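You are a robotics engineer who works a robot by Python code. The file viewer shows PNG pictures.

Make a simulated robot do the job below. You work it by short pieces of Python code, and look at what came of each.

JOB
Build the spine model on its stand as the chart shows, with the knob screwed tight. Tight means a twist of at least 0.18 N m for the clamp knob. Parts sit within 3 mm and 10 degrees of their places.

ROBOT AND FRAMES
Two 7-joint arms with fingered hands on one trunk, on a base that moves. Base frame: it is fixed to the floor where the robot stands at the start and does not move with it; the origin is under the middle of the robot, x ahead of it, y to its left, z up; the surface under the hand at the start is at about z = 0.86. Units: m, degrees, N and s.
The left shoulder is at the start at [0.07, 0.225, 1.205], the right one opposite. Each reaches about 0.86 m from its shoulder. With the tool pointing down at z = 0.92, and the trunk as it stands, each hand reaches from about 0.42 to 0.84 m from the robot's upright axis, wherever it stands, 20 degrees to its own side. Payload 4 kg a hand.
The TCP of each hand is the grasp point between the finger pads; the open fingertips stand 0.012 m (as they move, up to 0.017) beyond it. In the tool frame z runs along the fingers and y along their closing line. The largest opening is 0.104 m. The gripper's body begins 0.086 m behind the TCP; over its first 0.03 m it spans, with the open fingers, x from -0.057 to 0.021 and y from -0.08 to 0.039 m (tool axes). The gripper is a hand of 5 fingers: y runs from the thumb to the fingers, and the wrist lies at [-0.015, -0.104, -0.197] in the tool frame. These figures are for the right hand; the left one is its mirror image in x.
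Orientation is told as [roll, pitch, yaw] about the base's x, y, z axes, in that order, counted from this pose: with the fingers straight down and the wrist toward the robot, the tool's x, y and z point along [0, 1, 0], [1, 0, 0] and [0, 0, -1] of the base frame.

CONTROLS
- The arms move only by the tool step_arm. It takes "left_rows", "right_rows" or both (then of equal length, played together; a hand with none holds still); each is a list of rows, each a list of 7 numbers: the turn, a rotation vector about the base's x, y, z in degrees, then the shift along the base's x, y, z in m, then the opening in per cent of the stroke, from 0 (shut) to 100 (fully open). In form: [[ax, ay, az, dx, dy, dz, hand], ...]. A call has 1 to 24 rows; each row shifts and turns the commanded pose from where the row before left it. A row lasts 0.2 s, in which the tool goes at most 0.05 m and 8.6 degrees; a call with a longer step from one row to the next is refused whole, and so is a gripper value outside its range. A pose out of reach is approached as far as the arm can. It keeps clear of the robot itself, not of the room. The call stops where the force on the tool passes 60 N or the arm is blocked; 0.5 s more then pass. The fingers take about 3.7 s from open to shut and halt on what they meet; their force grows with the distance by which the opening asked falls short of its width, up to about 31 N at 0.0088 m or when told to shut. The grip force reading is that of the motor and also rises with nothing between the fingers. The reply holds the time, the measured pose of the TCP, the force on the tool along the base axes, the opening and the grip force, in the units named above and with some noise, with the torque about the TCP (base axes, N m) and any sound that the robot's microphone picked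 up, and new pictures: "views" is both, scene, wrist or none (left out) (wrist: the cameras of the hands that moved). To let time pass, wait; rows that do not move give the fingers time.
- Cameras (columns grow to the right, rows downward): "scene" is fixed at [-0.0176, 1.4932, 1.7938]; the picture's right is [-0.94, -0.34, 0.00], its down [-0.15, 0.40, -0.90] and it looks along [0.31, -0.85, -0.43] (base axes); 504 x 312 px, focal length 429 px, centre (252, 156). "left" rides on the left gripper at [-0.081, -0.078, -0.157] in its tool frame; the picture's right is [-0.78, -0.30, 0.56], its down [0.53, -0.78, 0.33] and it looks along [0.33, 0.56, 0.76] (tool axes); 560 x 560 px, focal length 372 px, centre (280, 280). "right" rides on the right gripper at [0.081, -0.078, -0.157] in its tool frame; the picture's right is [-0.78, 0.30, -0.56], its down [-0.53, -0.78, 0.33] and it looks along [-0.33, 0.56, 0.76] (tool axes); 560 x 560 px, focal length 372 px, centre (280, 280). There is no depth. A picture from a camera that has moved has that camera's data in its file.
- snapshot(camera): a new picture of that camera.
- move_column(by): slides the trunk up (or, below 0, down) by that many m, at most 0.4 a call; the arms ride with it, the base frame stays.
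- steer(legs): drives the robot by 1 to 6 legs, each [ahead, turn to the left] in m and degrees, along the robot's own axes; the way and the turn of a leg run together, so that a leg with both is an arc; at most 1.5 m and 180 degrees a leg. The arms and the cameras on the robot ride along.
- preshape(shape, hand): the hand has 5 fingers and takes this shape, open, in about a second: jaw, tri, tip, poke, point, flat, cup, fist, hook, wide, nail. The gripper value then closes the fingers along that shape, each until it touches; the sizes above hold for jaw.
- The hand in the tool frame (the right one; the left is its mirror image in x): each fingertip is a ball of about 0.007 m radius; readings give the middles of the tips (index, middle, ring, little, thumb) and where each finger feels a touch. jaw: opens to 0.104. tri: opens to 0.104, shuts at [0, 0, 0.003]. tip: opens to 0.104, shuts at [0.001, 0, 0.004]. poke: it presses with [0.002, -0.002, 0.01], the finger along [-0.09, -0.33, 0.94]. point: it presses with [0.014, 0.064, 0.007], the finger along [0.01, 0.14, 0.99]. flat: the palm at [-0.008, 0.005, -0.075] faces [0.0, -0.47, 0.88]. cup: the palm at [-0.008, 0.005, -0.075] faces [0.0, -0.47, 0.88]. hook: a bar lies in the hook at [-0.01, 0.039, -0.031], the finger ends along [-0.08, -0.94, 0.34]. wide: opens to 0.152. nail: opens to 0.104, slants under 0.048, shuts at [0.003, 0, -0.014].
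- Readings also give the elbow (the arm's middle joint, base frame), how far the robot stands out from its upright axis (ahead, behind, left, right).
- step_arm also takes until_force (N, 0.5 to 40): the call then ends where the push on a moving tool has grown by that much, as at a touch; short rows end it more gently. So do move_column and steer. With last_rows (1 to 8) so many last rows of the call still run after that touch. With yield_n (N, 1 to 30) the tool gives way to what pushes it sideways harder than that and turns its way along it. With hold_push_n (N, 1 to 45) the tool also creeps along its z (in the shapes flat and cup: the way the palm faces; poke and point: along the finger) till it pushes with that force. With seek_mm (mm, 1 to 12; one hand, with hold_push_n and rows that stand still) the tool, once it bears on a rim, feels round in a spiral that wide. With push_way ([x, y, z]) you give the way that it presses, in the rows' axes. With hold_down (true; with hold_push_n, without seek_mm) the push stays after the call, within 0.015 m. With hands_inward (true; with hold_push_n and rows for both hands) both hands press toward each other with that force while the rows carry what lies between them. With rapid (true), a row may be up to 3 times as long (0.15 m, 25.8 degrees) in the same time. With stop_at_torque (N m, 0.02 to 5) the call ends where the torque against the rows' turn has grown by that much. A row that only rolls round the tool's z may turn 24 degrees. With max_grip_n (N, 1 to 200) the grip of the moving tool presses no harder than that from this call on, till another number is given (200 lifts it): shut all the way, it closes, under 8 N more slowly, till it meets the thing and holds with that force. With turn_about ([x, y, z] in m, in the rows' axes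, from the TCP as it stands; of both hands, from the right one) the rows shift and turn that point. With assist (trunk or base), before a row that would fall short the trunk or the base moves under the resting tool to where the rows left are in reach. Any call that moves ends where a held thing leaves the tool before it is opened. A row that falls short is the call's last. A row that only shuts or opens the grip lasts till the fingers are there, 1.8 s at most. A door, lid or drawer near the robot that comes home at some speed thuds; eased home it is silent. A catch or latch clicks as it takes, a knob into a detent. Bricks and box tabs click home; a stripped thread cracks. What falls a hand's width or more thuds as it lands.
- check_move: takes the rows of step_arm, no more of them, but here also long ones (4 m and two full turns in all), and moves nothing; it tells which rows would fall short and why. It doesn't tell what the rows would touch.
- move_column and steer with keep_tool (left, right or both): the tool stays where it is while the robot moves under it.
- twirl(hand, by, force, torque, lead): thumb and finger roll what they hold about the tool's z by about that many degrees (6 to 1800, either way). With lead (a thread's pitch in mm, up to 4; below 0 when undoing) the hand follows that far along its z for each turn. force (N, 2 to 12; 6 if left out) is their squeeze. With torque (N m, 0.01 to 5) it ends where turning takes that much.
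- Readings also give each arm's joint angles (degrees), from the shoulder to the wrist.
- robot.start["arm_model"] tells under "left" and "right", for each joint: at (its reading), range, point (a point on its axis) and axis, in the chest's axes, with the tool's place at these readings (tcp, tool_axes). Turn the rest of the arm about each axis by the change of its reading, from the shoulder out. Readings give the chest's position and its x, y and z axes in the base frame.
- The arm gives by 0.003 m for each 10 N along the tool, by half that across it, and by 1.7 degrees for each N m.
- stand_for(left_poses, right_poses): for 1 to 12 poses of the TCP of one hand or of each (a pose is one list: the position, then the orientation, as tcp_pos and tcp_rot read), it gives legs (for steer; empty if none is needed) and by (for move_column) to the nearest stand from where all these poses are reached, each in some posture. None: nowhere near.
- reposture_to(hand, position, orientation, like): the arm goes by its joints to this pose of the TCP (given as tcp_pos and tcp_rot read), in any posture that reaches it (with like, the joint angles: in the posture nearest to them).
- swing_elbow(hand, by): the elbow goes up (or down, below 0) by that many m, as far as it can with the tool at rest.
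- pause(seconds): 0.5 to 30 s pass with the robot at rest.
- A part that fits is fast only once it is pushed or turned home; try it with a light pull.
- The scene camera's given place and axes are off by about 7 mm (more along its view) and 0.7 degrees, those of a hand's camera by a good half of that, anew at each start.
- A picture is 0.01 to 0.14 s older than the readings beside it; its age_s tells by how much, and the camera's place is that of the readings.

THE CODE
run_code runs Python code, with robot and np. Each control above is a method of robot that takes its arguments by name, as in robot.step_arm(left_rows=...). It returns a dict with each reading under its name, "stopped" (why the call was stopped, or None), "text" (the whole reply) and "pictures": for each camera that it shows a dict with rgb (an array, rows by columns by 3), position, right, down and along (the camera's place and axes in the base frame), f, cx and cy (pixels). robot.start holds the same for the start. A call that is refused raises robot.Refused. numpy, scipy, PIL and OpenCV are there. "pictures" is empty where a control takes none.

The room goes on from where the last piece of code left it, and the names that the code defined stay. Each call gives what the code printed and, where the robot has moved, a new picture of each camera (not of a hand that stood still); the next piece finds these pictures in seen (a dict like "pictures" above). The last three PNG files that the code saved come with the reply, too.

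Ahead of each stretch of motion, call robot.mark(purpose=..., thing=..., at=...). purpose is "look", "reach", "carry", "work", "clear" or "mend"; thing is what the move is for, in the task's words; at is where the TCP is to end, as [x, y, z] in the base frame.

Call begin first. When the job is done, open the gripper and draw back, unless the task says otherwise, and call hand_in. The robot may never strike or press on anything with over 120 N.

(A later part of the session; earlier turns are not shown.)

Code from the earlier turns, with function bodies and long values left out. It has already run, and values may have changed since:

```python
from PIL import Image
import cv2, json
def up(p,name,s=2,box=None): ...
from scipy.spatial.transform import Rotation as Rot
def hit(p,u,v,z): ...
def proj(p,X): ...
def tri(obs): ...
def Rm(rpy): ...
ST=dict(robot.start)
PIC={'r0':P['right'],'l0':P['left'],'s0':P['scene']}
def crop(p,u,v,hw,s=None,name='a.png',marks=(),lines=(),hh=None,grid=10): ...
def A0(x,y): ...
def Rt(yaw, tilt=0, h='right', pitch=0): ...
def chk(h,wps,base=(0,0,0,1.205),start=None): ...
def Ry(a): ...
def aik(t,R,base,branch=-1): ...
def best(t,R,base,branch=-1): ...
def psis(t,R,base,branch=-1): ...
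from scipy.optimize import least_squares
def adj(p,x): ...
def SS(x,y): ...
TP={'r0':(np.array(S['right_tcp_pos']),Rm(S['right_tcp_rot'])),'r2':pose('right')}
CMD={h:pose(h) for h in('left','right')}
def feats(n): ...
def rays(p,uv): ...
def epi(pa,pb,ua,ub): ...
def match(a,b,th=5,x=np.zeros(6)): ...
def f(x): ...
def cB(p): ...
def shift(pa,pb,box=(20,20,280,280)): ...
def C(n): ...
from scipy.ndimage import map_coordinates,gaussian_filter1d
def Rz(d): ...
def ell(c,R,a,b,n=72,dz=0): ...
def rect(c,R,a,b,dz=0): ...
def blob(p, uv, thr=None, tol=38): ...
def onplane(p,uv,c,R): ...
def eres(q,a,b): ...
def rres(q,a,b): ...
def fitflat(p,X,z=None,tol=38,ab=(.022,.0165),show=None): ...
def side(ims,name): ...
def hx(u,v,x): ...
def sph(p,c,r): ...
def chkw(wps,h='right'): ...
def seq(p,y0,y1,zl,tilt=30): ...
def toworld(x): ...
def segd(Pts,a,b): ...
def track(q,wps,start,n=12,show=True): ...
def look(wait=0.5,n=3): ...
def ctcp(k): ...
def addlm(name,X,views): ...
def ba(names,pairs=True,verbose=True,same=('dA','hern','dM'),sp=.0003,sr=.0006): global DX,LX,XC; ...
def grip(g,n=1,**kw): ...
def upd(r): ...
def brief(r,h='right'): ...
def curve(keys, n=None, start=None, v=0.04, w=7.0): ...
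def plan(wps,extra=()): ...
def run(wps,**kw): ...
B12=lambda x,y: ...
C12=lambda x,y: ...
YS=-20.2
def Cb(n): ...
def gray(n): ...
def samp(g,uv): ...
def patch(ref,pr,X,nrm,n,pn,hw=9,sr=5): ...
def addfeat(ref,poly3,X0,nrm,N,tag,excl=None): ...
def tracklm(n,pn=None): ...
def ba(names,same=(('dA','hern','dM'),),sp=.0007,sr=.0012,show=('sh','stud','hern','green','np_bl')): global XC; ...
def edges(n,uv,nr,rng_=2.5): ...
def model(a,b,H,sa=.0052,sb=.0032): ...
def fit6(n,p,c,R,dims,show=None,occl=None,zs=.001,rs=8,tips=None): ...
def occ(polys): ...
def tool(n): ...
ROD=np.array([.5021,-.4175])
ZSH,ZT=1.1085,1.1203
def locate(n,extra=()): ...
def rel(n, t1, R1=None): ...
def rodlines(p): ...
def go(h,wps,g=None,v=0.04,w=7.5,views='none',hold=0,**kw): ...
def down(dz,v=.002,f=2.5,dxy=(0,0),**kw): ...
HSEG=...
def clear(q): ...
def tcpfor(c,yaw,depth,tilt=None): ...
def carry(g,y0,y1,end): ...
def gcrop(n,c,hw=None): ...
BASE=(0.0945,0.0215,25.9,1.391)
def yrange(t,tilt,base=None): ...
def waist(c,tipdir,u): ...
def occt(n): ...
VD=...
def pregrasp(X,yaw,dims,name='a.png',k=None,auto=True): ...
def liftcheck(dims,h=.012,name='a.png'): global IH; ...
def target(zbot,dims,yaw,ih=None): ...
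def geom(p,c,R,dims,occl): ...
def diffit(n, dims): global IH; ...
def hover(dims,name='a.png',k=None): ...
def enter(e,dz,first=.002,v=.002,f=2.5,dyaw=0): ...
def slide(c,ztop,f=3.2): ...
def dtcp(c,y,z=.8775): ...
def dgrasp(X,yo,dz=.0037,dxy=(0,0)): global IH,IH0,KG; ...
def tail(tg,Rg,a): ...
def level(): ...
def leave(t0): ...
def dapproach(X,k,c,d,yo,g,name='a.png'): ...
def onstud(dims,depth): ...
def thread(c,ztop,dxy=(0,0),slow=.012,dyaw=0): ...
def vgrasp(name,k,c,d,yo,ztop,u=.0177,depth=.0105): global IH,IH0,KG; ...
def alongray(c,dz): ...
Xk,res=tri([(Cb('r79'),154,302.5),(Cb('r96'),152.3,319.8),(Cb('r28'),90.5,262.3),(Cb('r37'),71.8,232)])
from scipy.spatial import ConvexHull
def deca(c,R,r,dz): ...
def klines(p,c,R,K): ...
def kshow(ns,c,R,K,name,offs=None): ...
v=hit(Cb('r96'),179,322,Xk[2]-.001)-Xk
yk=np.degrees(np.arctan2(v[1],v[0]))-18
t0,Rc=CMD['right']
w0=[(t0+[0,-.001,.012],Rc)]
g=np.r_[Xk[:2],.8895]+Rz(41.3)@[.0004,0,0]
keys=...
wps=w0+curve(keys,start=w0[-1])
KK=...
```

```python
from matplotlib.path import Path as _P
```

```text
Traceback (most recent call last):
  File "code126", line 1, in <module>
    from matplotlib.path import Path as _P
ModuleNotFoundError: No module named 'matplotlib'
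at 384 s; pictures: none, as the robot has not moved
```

```python
def kpts(K):
    r,hh,rh,H=K;I=np.eye(3);o=np.zeros(3)
    return np.r_[deca(o,I,r-.001,0)[:10],deca(o,I,r,-.001)[:10],deca(o,I,r,-hh)[:10]],np.r_[ell(o,I,rh,rh,24,dz=-hh)[:24],ell(o,I,rh,rh,24,dz=-H)[:24]]
def ksil(p,c,R,K,mask=None):
    A,B=kpts(K);ua,ub=proj(p,c+A@R.T),proj(p,c+B@R.T);ha,hb=ConvexHull(ua).vertices,ConvexHull(ub).vertices;out=[]
    for u,h,o,other in((ua,ha,0,ub[hb]),(ub,hb,30,ua[ha])):
        for i,j in zip(h,np.roll(h,-1)):
            L=np.linalg.norm(u[j]-u[i]);n=int(round(L/2));t=(u[j]-u[i])/L
            for s in (np.arange(n)+.5)/max(n,1):
                q=u[i]+s*(u[j]-u[i])
                if cv2.pointPolygonTest(other.astype('f'),tuple(map(float,q)),True)>-1.0:continue
                if not(3<q[0]<556 and 3<q[1]<556) or(mask is not None and mask[int(q[1]),int(q[0])]):continue
                out.append((i+o,j+o,s,*q,t[1],-t[0]))
    o=np.array(out);return o[:,0].astype(int),o[:,1].astype(int),o[:,2:3],o[:,3:5],o[:,5:7]
def kedges(n,uv,nr,rg):
    im=255*(PIC[n]['rgb'].astype('f')/255)**.8;s=np.arange(-rg-1,rg+1.01,.25);tn=np.stack([-nr[:,1],nr[:,0]],1)
    V=np.mean([samp(im,uv[:,None]+k*tn[:,None]+s[None,:,None]*nr[:,None]) for k in(-.8,0,.8)],0).mean(2)
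    G=gaussian_filter1d(V,2,axis=1,order=1)*4;i=G[:,4:-4].argmax(1)+4;j=np.arange(len(uv));a,b,c=G[j,i-1],G[j,i],G[j,i+1]
    return s[i]+.125*(a-c)/(a-2*b+c-1e-9),(b>4)&(b>=a)&(b>=c)
ns=['r79','r81','r96','r98','r28','r31','r37','r38','r103']
x=np.r_[KK,np.radians(yk),np.zeros(2*len(ns))];x[0]=.0133
for rg in(3,2,1.2,1):
    D=[]
    for m,n in enumerate(ns):
        i,j,s,uv,nr=ksil(Cb(n),Xk+np.r_[x[5+2*m:7+2*m],0],Rz(np.degrees(x[4])),x[:4],occt(n) if n=='r103' else None);off,ok=kedges(n,uv,nr,rg);D.append((i[ok],j[ok],s[ok],(uv+off[:,None]*nr)[ok],nr[ok]))
    def f(x):
        P=np.concatenate(kpts(x[:4]))@Rz(np.degrees(x[4])).T;E=[]
        for m,(n,(i,j,s,tg,nr)) in enumerate(zip(ns,D)):E.append(((proj(Cb(n),Xk+np.r_[x[5+2*m:7+2*m],0]+P[i]*(1-s)+P[j]*s)-tg)*nr).sum(1))
        return np.concatenate(E)
    so=least_squares(f,x,x_scale=np.r_[[.001]*4,.05,[.001]*(2*len(ns))],loss='cauchy',f_scale=.4);x=so.x
print((x[:4]*1000).round(2),np.degrees(x[4]),(x[5:]*1000).round(1).reshape(-1,2).tolist(),np.median(abs(so.fun)))
KK=tuple(x[:4]);yk=np.degrees(x[4]);ck=Xk+np.r_[x[-2:],0]
kshow(['r98','r28','r37','r38','r31','r103'],Xk,Rz(yk),KK,'a.png',[proj(Cb(n),Xk+np.r_[x[5+2*ns.index(n):7+2*ns.index(n)],0])-proj(Cb(n),Xk) for n in ['r98','r28','r37','r38','r31','r103']])
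def kfit(n,c,R,zs=.0005,rs=(1,1,10),show=None,rgs=(3,2,1.2,1)):
    x=np.zeros(6);ps=lambda x:(c+x[:3],Rot.from_rotvec(x[3:]).as_matrix()@R);P=np.concatenate(kpts(KK));p=Cb(n)
    for rg in rgs:
        i,j,s,uv,nr=ksil(p,*ps(x),KK,occt(n));off,ok=kedges(n,uv,nr,rg);Q=(P[i]*(1-s)+P[j]*s)[ok];tg=(uv+off[:,None]*nr)[ok];nr=nr[ok]
        def f(x):
            c1,R1=ps(x);e=((proj(p,c1+Q@R1.T)-tg)*nr).sum(1)/(.3*rg);return np.r_[np.sign(e)*np.sqrt(np.log1p(e*e)),x[2]/zs,np.degrees(x[3:])/rs]
        x=least_squares(f,x,x_scale=[.001]*3+[.03]*3).x
    c1,R1=ps(x);e=((proj(p,c1+Q@R1.T)-tg)*nr).sum(1);print('knob',n,c1,Rot.from_matrix(R1).as_euler('xyz',degrees=True).round(1),'axis',R1[:,2].round(3),'n',len(e),'mad',np.median(abs(e)).round(2))
    if show:kshow([n],c1,R1,KK,show)
    return c1,R1
t,Rt_=tool('r103');print(ck-(t+Rt_@[0,-.0003,.0034]),t,CMD['right'][0])
```

```text
[13.82 11.    7.58 26.52] -102.57540193516115 [[-0.9, -0.7], [-0.7, -1.5], [-0.3, -0.2], [-0.2, 1.2], [0.9, 0.1], [1.4, -0.6], [-0.5, 0.6], [0.1, -0.5], [-0.9, -0.4]] 0.12481562371051332
[-0.     -0.0022 -0.023 ] [ 0.5833 -0.0376  0.9174] [ 0.5843 -0.0393  0.9175]
at 384 s; pictures: a.png
```

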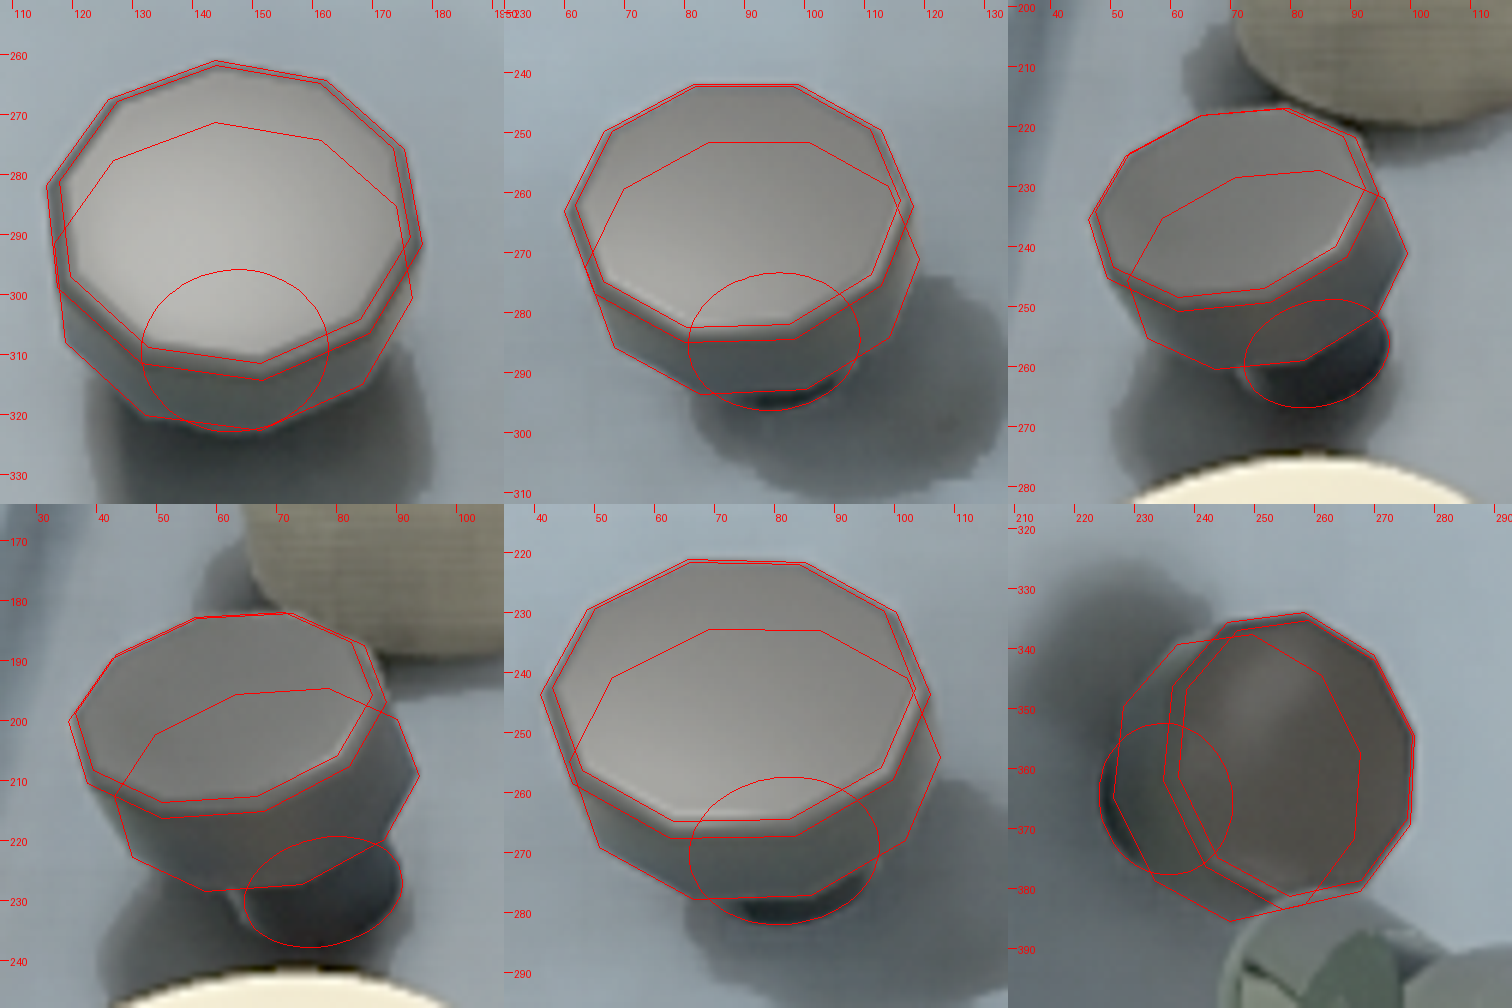

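```python
t0,Rc=CMD['right'];g=np.r_[t0[:2]+[0,-.0012],.8893]
r=go('right',[(g+[0,0,.018],None,None,.01),(g,None,None,.006)],until_force=3)
def koff(k,c,R,ztop=None,**kw):
    t,Rt_=tool(k)
    if ztop:c=np.r_[c[:2],ztop+t[2]-(TP[k][0][2]+t[2]+2*CMD['right'][0][2])/4]
    c,R=kfit(k,c,R,**kw);print('in tool mm',(Rt_.T@(c-t)*1000).round(1),'world offset to pinch',((c-R[:,2]*.006-t-Rt_@[0,-.0003,.0034])*1000).round(1));return c,R
k=look();DX[k]=np.zeros(6);c,R=koff(k,ck,Rz(yk),.891,rs=(.3,.3,5),show='a.png',rgs=(5,3,2,1.2,1))
```

```text
t 385.1   | pos [0.5843, -0.0401, 0.8883] [0.0, 0.5, 41.3] F [-0.2, 0.4, 0.4] T [0.01, -0.02, 0.0] w 0.0403 0.1 tips [-0.0006, 0.0267, 0.0037] [-0.0001, -0.0272, 0.0027] q [-13, 35, -12, 110, 26, -51, 6] chest 1.3897 {}
r104 tcp read [ 0.5845 -0.04    0.8885] by camera [ 0.5846 -0.0413  0.8892] [-0.0734  0.4548 41.3947] cmd [ 0.5843 -0.0405  0.8893] [ 0.   0.  41.3] F [0.16, -0.2, 0.03]
knob r104 [ 0.5843 -0.0404  0.8902] [   0.1    0.1 -101.1] axis [-0.002 -0.001  1.   ] n 76 mad 0.1
in tool mm [ 0.9  0.3 -1. ] world offset to pinch [-0.1  1.1 -1.6]
at 386 s; pictures: scene, right, a.png
```

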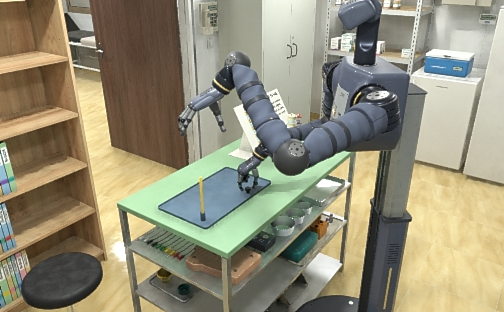

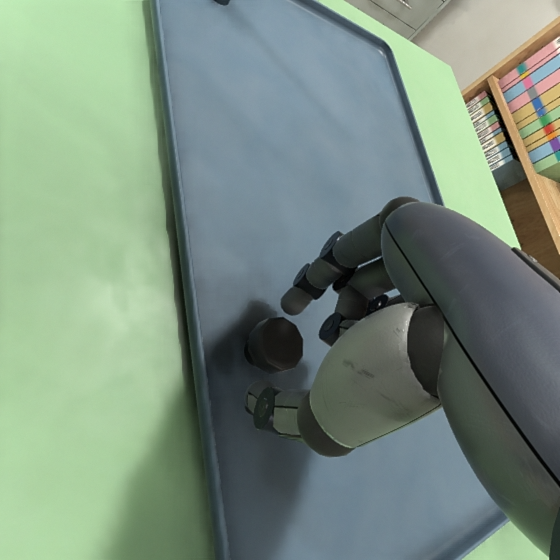

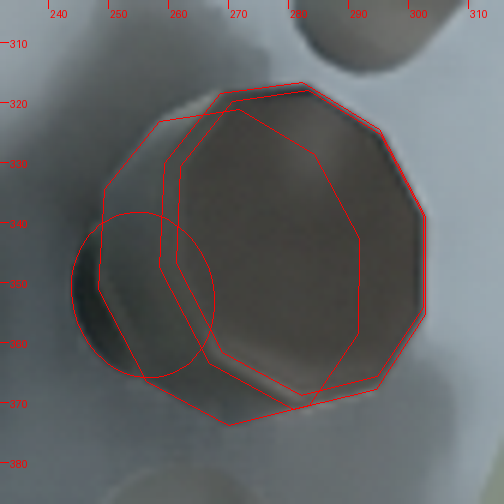

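```python
r=grip(0,2,max_grip_n=7.9)
KG=k=look(0);DX[k]=np.zeros(6);c,R=koff(k,c,R,rs=(1,1,5),show='a.png');t,Rt_=tool(k);IH0=IH=(Rt_.T@(c-t),Rt_.T@R)
robot.mark(purpose='carry',thing='clamp knob',at=[*map(float,ROD),1.14])
r=go('right',[(CMD['right'][0]+[0,0,.012],None,None,.004)])
k=look();DX[k]=np.zeros(6);t,Rt_=tool(k);c,R=koff(k,t+Rt_@IH[0],Rt_@IH[1],rs=(3,3,5),show='b.png');IH=(Rt_.T@(c-t),Rt_.T@R);print(IH[1][:,2],IH0[1][:,2])
```

```text
t 387.6   | pos [0.5844, -0.0401, 0.8885] [0.0, 0.5, 41.3] F [0.18, 0.05, -0.05] T [-0.01, -0.02, 0.04] w 0.024 7.9 tips [0.0017, 0.018, 0.004] [0.0003, -0.0192, 0.0031] q [-13, 35, -12, 110, 26, -51, 6] chest 1.3897 {'right_touch': [[0.0009, 0.0136, 0.0035], None, None, None, [0.0011, -0.0136, 0.0033]]}
r105 tcp read [ 0.5844 -0.0401  0.8885] by camera [ 0.5845 -0.0413  0.8892] [-0.08    0.4624 41.3956] cmd [ 0.5843 -0.0405  0.8893] [ 0.   0.  41.3] F [0.18, 0.05, -0.05]
knob r105 [ 0.5838 -0.0402  0.89  ] [   0.1    0.2 -100.6] axis [-0.002 -0.003  1.   ] n 39 mad 0.06
in tool mm [ 1.3  0.1 -0.8] world offset to pinch [-0.5  1.3 -1.8]
t 389.0   | pos [0.5861, -0.0409, 0.9013] [-0.1, 0.5, 41.3] F [0.1, -0.1, 0.1] T [0.01, 0.0, -0.01] w 0.0239 8.0 tips [0.0002, 0.0181, 0.0042] [0.0003, -0.0192, 0.0031] q [-13, 36, -11, 112, 27, -52, 7] chest 1.3897 {'right_touch': [[0.0001, 0.0129, 0.0036], None, None, None, [0.0009, -0.0145, 0.0035]]}
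r106 tcp read [ 0.5861 -0.0407  0.9013] by camera [ 0.5851 -0.0419  0.9013] [-0.0056  0.4866 41.4123] cmd [ 0.5843 -0.0405  0.9013] [ 0.   0.  41.3] F [0.39, 0.09, -0.28]
knob r106 [ 0.5846 -0.0411  0.9021] [  -0.3    0.2 -101.2] axis [ 0.005 -0.005  1.   ] n 48 mad 0.11
in tool mm [ 1.   0.2 -0.8] world offset to pinch [-0.3  1.1 -1.8]
[-0.0071 -0.0076 -0.9999] [-0.0024 -0.0114 -0.9999]
at 390 s; pictures: scene, right, a.png, b.png
```

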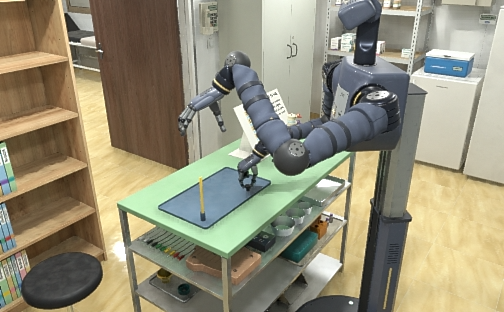

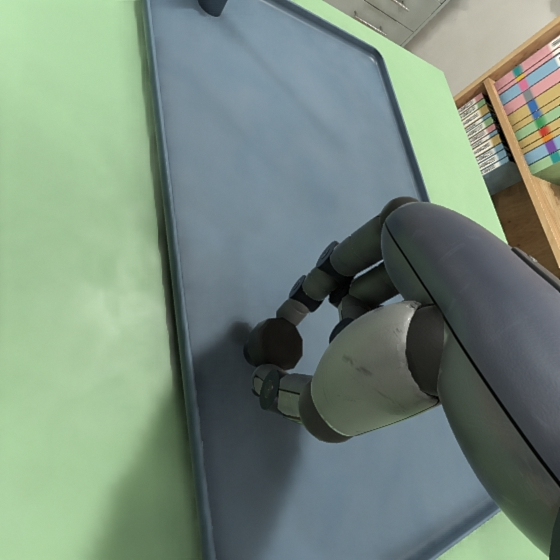

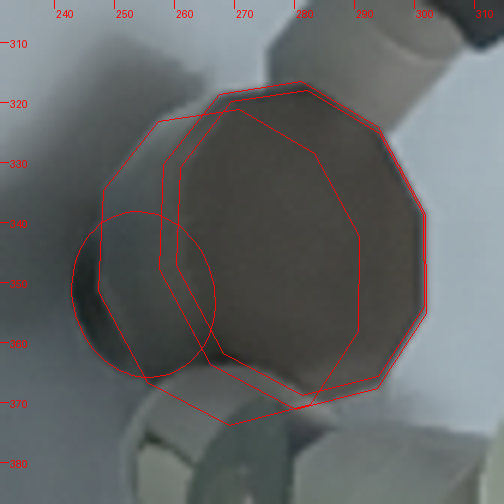

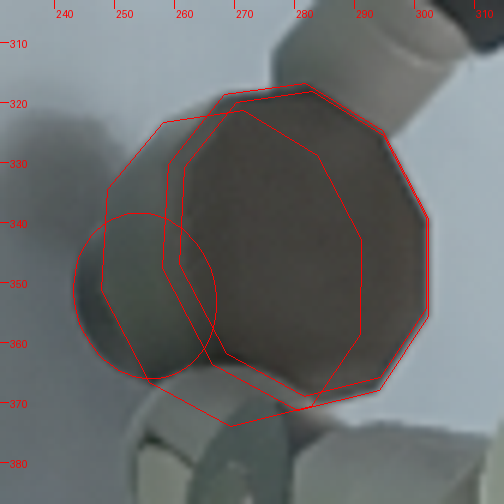

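```python
Rg=Rm([0,0,35]);tg=np.r_[ROD,ZT+.005+KK[3]]-Rg@IH[0];a=np.array([.008,.010,.012]);print(tg)
wps=curve([([.59,-.06,.97],41,0),([.61,-.18,1.09],39,0),([.575,-.32,1.175],36,0),(tg+a,35,0)])+tail(tg,Rg,a)
plan(wps,[(tg-[0,0,.02],Rg),(tg-[0,0,.02],Rt(-10,0))])
def l1fit(k,ck=None,Rk=None,show=None):
    m=occt(k).copy()
    if ck is not None:
        for P in kpts(KK):cv2.fillConvexPoly(m,cv2.convexHull(proj(Cb(k),ck+P@Rk.T).round().astype(np.int32)),1)
        m=cv2.dilate(m,np.ones((5,5),np.uint8))
    return fit6(k,Cb(k),np.r_[ROD,1.109],Rz(YS),VD['red'],occl=m,show=show,zs=.0003,rs=np.array([.3,.3,2]))
def khover(k=None,name='a.png',free=False):
    global IH
    if k is None:k=look();locate(k)
    t,Rt_=tool(k);c,R=kfit(k,t+Rt_@IH[0],Rt_@IH[1],rs=(3,3,5),zs=.001 if free else .0004);IH=(Rt_.T@(c-t),Rt_.T@R)
    cl,Rl=l1fit(k,c,R);b=c-R[:,2]*KK[3];e=b-np.r_[ROD,ZT];print('IH',(IH[0]*1000).round(1),'hub-stud mm',(e*1000).round(1),'by L1',((b-cl+[.0002,-.0004,1.109-ZT])*1000).round(1))
    p=dict(PIC[k]);p['rgb']=(255*(p['rgb']/255.)**.7).astype('uint8')
    side([crop(p,255,350,60,5,None,lines=klines(Cb(k),c,R,KK)+rodlines(Cb(k))[:1]+[proj(Cb(k),ell(cl,Rl,*VD['red'][:2]))]),crop(p,255,350,60,5,None)],name)
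    return k,c,R,e
if chkw(wps).startswith('every'):
    r=run(wps);k,c,R,e=khover()
```

```text
[ 0.5025 -0.4184  1.151 ]
rows 19 ok True end [-47.  22.  78. 130.  59. -82.   4.] margin [ 17.  45.  63.  14.  74.  24. 129.] {'rod': 0.123, 'chart': 0.242, 'nerve': 0.305, 'cam': 0.145, 'h_rod': 0.022, 'h_chart': 0.174, 'h_nerve': 0.223}
every row is in reach
t 393.7   | pos [0.5016, -0.4187, 1.1507] [0.2, 0.1, 34.9] F [-0.7, 0.2, -1.1] T [-0.02, 0.01, 0.01] w 0.0237 8.7 tips [0.0002, 0.0181, 0.0042] [0.0003, -0.0192, 0.0031] q [-48, 32, 84, 114, 89, -92, -41] chest 1.391 {'right_touch': [[0.0011, 0.0129, 0.0042], None, None, None, [0.0006, -0.0143, 0.0019]]}
r107 tcp read [ 0.5015 -0.4184  1.1507] by camera [ 0.5014 -0.4173  1.151 ] [ 0.2542  0.1515 34.8452] cmd [ 0.5025 -0.4184  1.151 ] [ 0.  0. 35.] F [0.29, 0.33, -0.36]
locate r107 25 dx [ 0.1  0.6 -0.6 -0.3 -0.1 -0.8] mad 0.11 tool [ 0.5009 -0.418   1.1514] [ 0.23  0.18 34.88]
knob r107 [ 0.5007 -0.417   1.1518] [  -0.1    0.4 -108.3] axis [ 0.    -0.007  1.   ] n 52 mad 0.09
fit r107 c [ 0.5024 -0.4176  1.109 ] rpy [  0.1   0.2 -19.1] normal [ 0.003 -0.002  1.   ] n 87 mad 0.27
IH [ 0.8  0.4 -0.5] hub-stud mm [-1.4  0.7  5. ] by L1 [-1.5  0.3  5. ]
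at 394 s; pictures: scene, right, a.png
```

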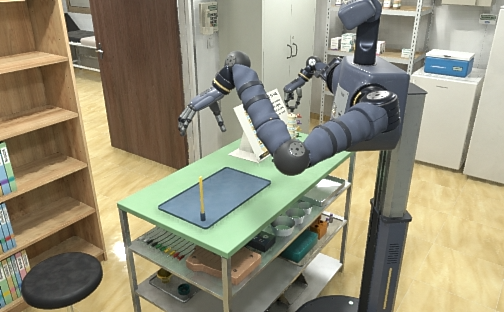

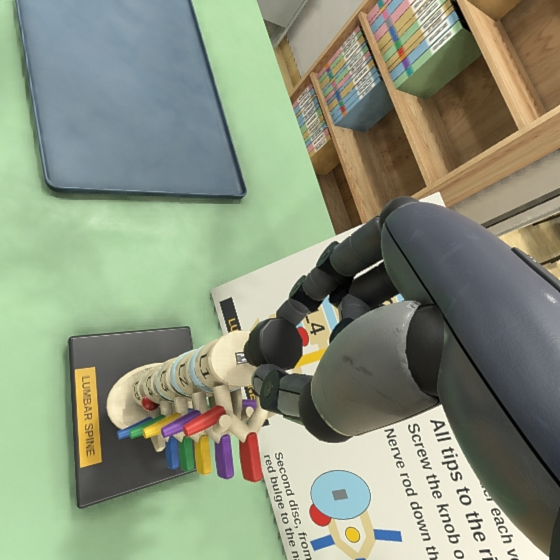

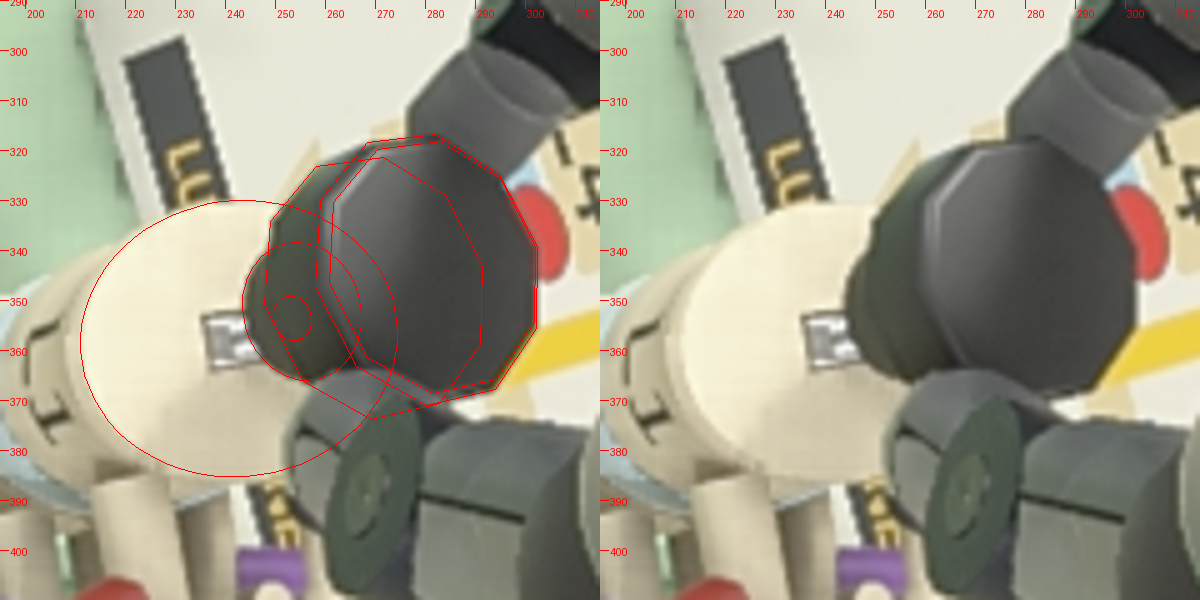

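```python
t0=CMD['right'][0]+[.0011,-.0004,0]
r=go('right',[(t0-[0,0,.002],None,None,.003),(t0-[0,0,.015],None,None,.001)],until_force=2.2)
k,c,R,e=khover()
```

```text
t 397.3   | pos [0.5036, -0.4185, 1.1356] [0.2, 0.0, 34.9] F [-0.2, 0.5, -0.4] T [-0.01, 0.01, 0.0] w 0.0215 7.2 tips [0.0002, 0.0181, 0.0042] [0.0008, -0.0192, 0.0034] q [-47, 31, 82, 113, 88, -91, -42] chest 1.391 {'right_touch': [[0.0012, 0.0126, 0.0044], None, None, None, [0.0003, -0.0139, 0.0041]]}
r108 tcp read [ 0.5036 -0.4185  1.1356] by camera [ 0.5029 -0.4171  1.1369] [ 0.2197  0.1422 34.9871] cmd [ 0.5036 -0.4188  1.136 ] [ 0.  0. 35.] F [-0.57, 0.15, 0.13]
locate r108 24 dx [ 0.5  1.3  0.2 -1.5  1.   0.6] mad 0.09 tool [ 0.503  -0.4188  1.1366] [ 0.17  0.17 34.89]
knob r108 [ 0.5024 -0.4176  1.137 ] [  -0.3   -0.1 -109.6] axis [0.005 0.    1.   ] n 54 mad 0.07
fit r108 c [ 0.5021 -0.4173  1.109 ] rpy [ -0.2   0.2 -19.8] normal [0.004 0.002 1.   ] n 67 mad 0.36
IH [ 1.3  0.3 -0.4] hub-stud mm [ 0.2 -0.1 -9.8] by L1 [ 0.4 -0.7 -9.9]
at 398 s; pictures: scene, right, a.png
```

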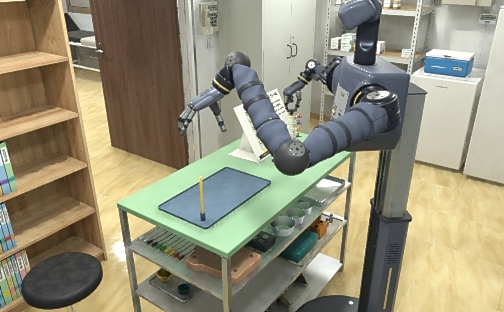

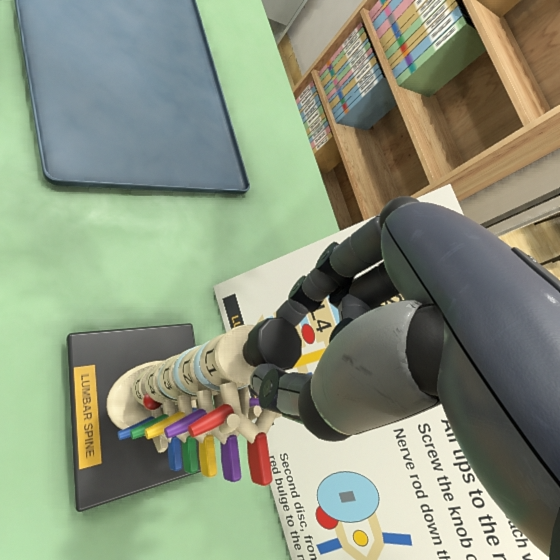

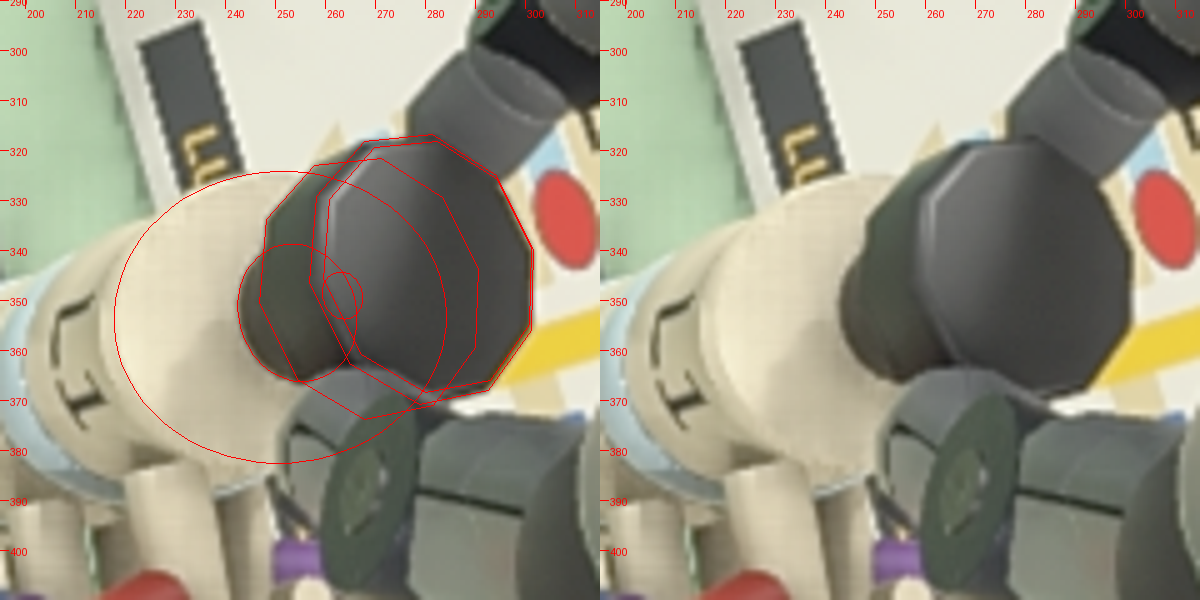

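```python
r=down(.004,v=.0006,f=2.0)
k,c,R,e=khover()
```

```text
t 398.9 STOP: stopped in row 3 (right hand): the force on the tool changed by as much as was asked; the commanded pose now l | pos [0.5035, -0.4183, 1.1354] [0.3, 0.2, 34.8] F [-1.1, -0.3, 1.0] T [0.01, 0.01, -0.04] w 0.022 8.4 tips [0.0002, 0.0181, 0.0042] [0.0001, -0.0197, 0.003] q [-47, 31, 82, 113, 88, -91, -42] chest 1.391 {'right_touch': [[0.0002, 0.013, 0.0036], None, None, None, [0.001, -0.0137, 0.0027]], 'stopped in row 3 (right hand)': "the force on the tool changed by as much as was asked; the commanded pose now lies on the row's line, as far along as the tool got"}
r109 tcp read [ 0.5037 -0.4182  1.1354] by camera [ 0.5031 -0.4169  1.1367] [ 0.2222  0.1642 34.9314] cmd [ 0.5036 -0.4188  1.1354] [ 0.  0. 35.] F [-1.03, 0.02, 0.47]
locate r109 24 dx [ 0.5  1.3  0.1 -1.5  0.9  0.1] mad 0.1 tool [ 0.503  -0.4186  1.1365] [ 0.16  0.2  34.86]
knob r109 [ 0.5026 -0.4176  1.1368] [  -0.2   -0.3 -109.3] axis [0.006 0.004 1.   ] n 56 mad 0.04
fit r109 c [ 0.5023 -0.4174  1.109 ] rpy [ -0.1   0.  -20. ] normal [0.001 0.001 1.   ] n 67 mad 0.33
IH [ 1.1  0.3 -0.3] hub-stud mm [  0.4  -0.2 -10. ] by L1 [  0.4  -0.7 -10. ]
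at 399 s; pictures: scene, a.png
```

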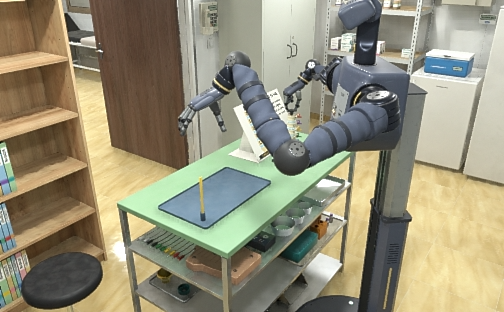

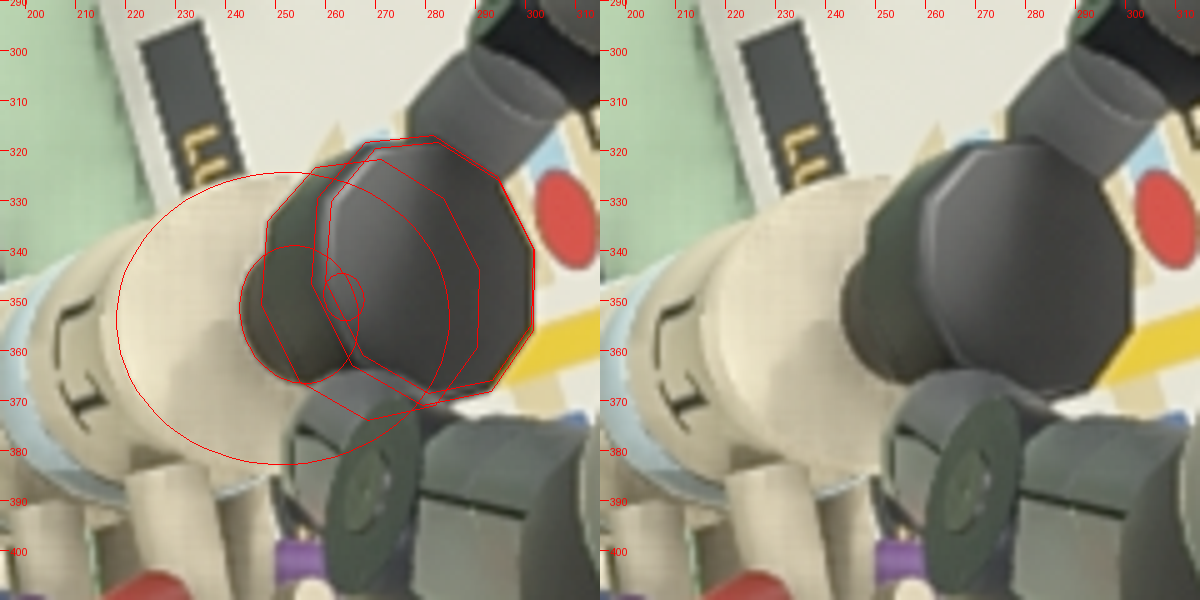

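```python
robot.mark(purpose='work',thing='clamp knob',at=[.5036,-.4188,1.134])
r=upd(robot.twirl(hand='right',by=240,force=6,torque=.08,lead=1.0));brief(r)
print(r['text'])
k=look(0);locate(k);t,Rt_=tool(k)
def kany(k,c):
    best_=None
    P=np.concatenate(kpts(KK))
    for y in range(0,36,3):
        i,j,s,uv,nr=ksil(Cb(k),c,Rz(y),KK,occt(k));off,ok=kedges(k,uv,nr,3);A=np.c_[nr,np.ones(len(nr))][ok];o=off[ok]
        so=least_squares(lambda x:A@x-o,np.zeros(3),loss='cauchy',f_scale=.2)
        if best_ is None or so.cost/len(o)<best_[0]:best_=(so.cost/len(o),y)
    return best_[1]
y=kany(k,c);IH=(Rt_.T@(c-t),Rt_.T@Rz(y));k,c,R,e=khover(k,free=True)
```

```text
t 414.1   | pos [0.5034, -0.4197, 1.1362] [0.3, 0.1, 34.8] F [0.1, 0.8, 0.1] T [-0.01, 0.01, 0.03] w 0.0273 0.1 tips [0.006, 0.0207, 0.004] [-0.0064, -0.0213, 0.0024] q [-47, 31, 81, 113, 87, -90, -42] chest 1.391 {'fingers rolled': 242.0, 'strokes': 7}
time_s: 414.1
left_tcp_pos: [0.5455, 0.4181, 1.3294]
left_tcp_rot: [0.0, 0.1, 25.9]
left_force: [-0.7, 0.2, 0.3]
left_torque: [0.03, -0.01, -0.02]
left_grip_width: 0.1036
left_gripper_force: 0.0
left_shape: jaw
left_fingertips: [[-0.0063, 0.0577, 0.003], [0.0109, 0.0582, 0.0035], [0.0286, 0.0603, -0.0004], [0.0433, 0.0565, -0.0188], [0.0004, -0.0584, 0.0024]]
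left_joint angles: [75.7, 31.2, -44.6, 102.8, 49.8, -107.8, 47.3]
left_elbow: [0.2446, 0.5199, 1.3311]
right_tcp_pos: [0.5034, -0.4197, 1.1362]
right_tcp_rot: [0.3, 0.1, 34.8]
right_force: [0.1, 0.8, 0.1]
right_torque: [-0.01, 0.01, 0.03]
right_grip_width: 0.0273
right_gripper_force: 0.1
right_shape: tip
right_fingertips: [[0.006, 0.0207, 0.004], [-0.0077, -0.0036, -0.0518], [-0.0246, -0.0065, -0.0599], [-0.0373, -0.0069, -0.0659], [-0.0064, -0.0213, 0.0024]]
right_joint angles: [-47.1, 30.9, 81.4, 113.4, 87.4, -90.5, -42.3]
right_elbow: [0.1603, -0.4059, 1.2021]
trunk travel left (down, up): [-0.886, 0.054]
robot x, y, heading: [0.0907, 0.0228, 25.9]
stands out: [0.656, 0.27, 0.463, 0.661]
chest position: [0.0947, 0.021, 1.391]
chest axes: [[0.8998, 0.4363, -0.0001], [-0.4363, 0.8998, 0.0001], [0.0002, -0.0001, 1.0]]
fingers rolled: 242.0
strokes: 7
r110 tcp read [ 0.5034 -0.4197  1.1362] by camera [ 0.5038 -0.4187  1.1354] [ 0.231   0.1667 34.9143] cmd [ 0.5036 -0.4188  1.1354] [ 0.  0. 35.] F None
locate r110 24 dx [-0.1 -0.2 -0.3  0.1  0.2  0.3] mad 0.12 tool [ 0.5037 -0.4184  1.1357] [ 0.23  0.15 34.9 ]
knob r110 [ 0.5024 -0.4179  1.1364] [-0.1  0.1 27.8] axis [-0.     0.002  1.   ] n 73 mad 0.09
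fit r110 c [ 0.5024 -0.4177  1.109 ] rpy [ -0.1   0.1 -19.7] normal [0.002 0.001 1.   ] n 67 mad 0.33
IH [ 1.1 -0.8 -0.6] hub-stud mm [  0.3  -0.5 -10.5] by L1 [  0.2  -0.7 -10.5]
at 414 s; pictures: scene, right, a.png
```

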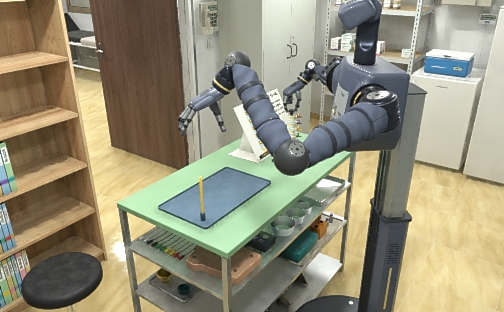

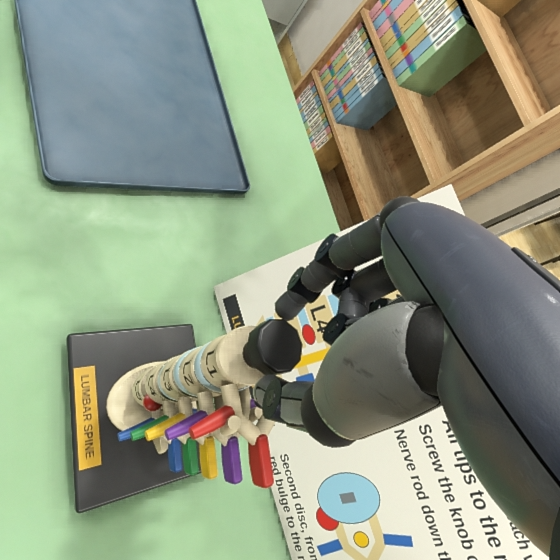

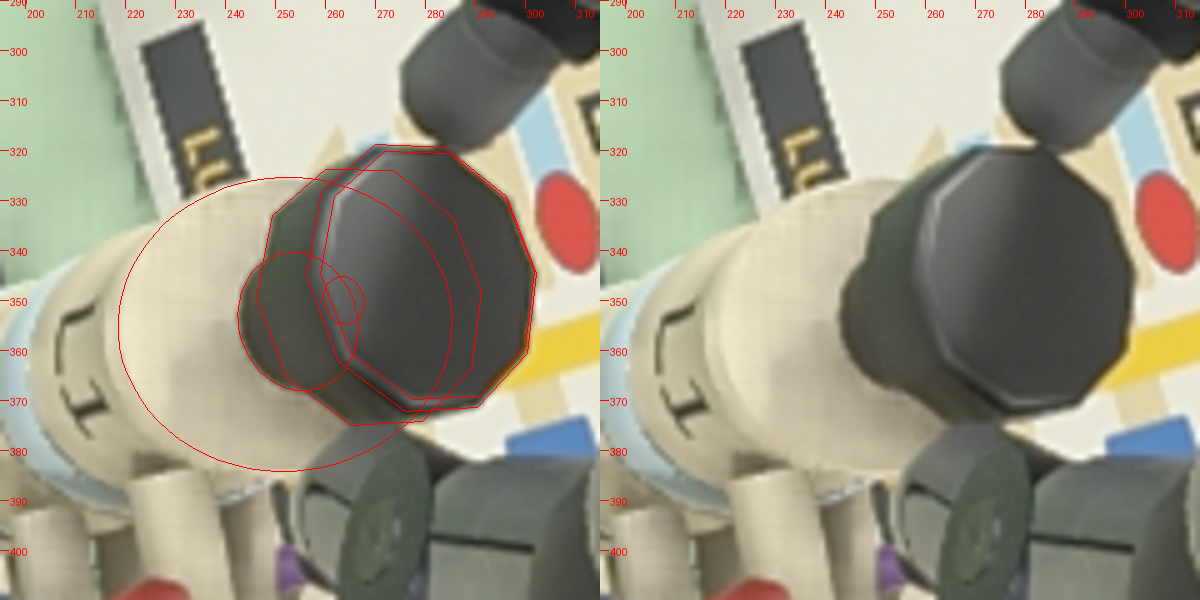

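```python
r=upd(robot.twirl(hand='right',by=420,force=6,torque=.08,lead=1.0));brief(r)
k=look(0);locate(k);t,Rt_=tool(k)
y=kany(k,c);IH=(Rt_.T@(c-t),Rt_.T@Rz(y));k,c,R,e=khover(k,free=True)
```

```text
t 438.8   | pos [0.5044, -0.417, 1.1339] [0.3, 0.1, 34.8] F [-1.26, -1.55, 0.14] T [0.02, -0.03, 0.01] w 0.0266 0.2 tips [0.0051, 0.0214, 0.0039] [-0.0058, -0.0215, 0.0041] q [-47, 31, 81, 113, 87, -90, -42] chest 1.391 {'fingers rolled': 420.0, 'strokes': 11}
r111 tcp read [ 0.5044 -0.417   1.1339] by camera [ 0.5039 -0.42    1.1344] [ 0.1557  0.179  34.8338] cmd [ 0.5036 -0.4188  1.1354] [ 0.  0. 35.] F [-1.26, -1.55, 0.14]
locate r111 24 dx [-0.7 -1.2 -0.2  1.4 -0.9  0. ] mad 0.11 tool [ 0.5037 -0.4184  1.1345] [ 0.22  0.14 34.89]
knob r111 [ 0.5022 -0.4178  1.1352] [-0.2 -0.2  7.3] axis [-0.003  0.002  1.   ] n 76 mad 0.1
fit r111 c [ 0.5024 -0.4175  1.109 ] rpy [ -0.1   0.1 -19.2] normal [0.002 0.002 1.   ] n 63 mad 0.45
IH [ 1.3 -1.  -0.7] hub-stud mm [  0.1  -0.4 -11.6] by L1 [  0.1  -0.8 -11.6]
at 439 s; pictures: scene, a.png
```

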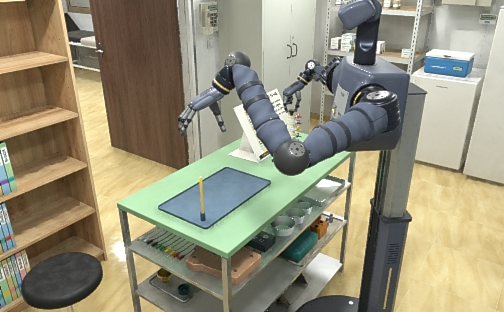

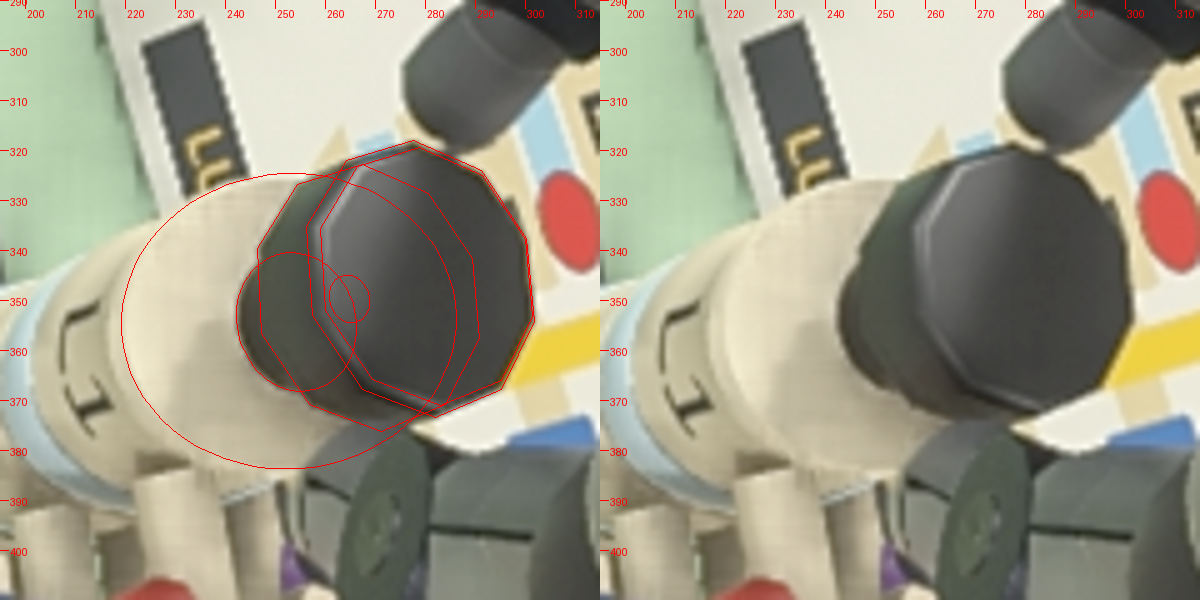

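```python
r=upd(robot.twirl(hand='right',by=360,force=6,torque=.08,lead=1.0));brief(r)
k=look(0);locate(k);t,Rt_=tool(k)
y=kany(k,c);IH=(Rt_.T@(c-t),Rt_.T@Rz(y));k,c,R,e=khover(k,free=True)
side([crop(PIC[n],170,420,120,3,None,grid=20) for n in('r109',k)],'b.png')
```

```text
t 461.5   | pos [0.5032, -0.4186, 1.1327] [0.3, 0.1, 34.8] F [-1.43, -1.38, -0.01] T [0.02, 0.02, 0.01] w 0.0268 0.0 tips [0.0081, 0.0217, 0.0038] [-0.0072, -0.021, 0.0047] q [-47, 31, 81, 113, 87, -90, -42] chest 1.391 {'fingers rolled': 360.0, 'strokes': 10}
r112 tcp read [ 0.5032 -0.4186  1.1327] by camera [ 0.5036 -0.4188  1.1337] [ 0.2174  0.1262 34.8191] cmd [ 0.5036 -0.4188  1.1354] [ 0.  0. 35.] F [-1.43, -1.38, -0.01]
locate r112 24 dx [-0.1 -0.3 -0.3  0.6 -0.4 -1.1] mad 0.09 tool [ 0.5035 -0.4184  1.134 ] [ 0.21  0.13 34.89]
knob r112 [ 0.5021 -0.4178  1.134 ] [-0.3 -0.4  8.1] axis [-0.008  0.005  1.   ] n 76 mad 0.09
fit r112 c [ 0.5023 -0.4171  1.109 ] rpy [ -0.1   0.1 -20.8] normal [0.002 0.002 1.   ] n 63 mad 0.47
IH [ 1.3 -0.8  0. ] hub-stud mm [  0.3  -0.5 -12.8] by L1 [  0.3  -1.3 -12.8]
at 462 s; pictures: scene, a.png, b.png
```

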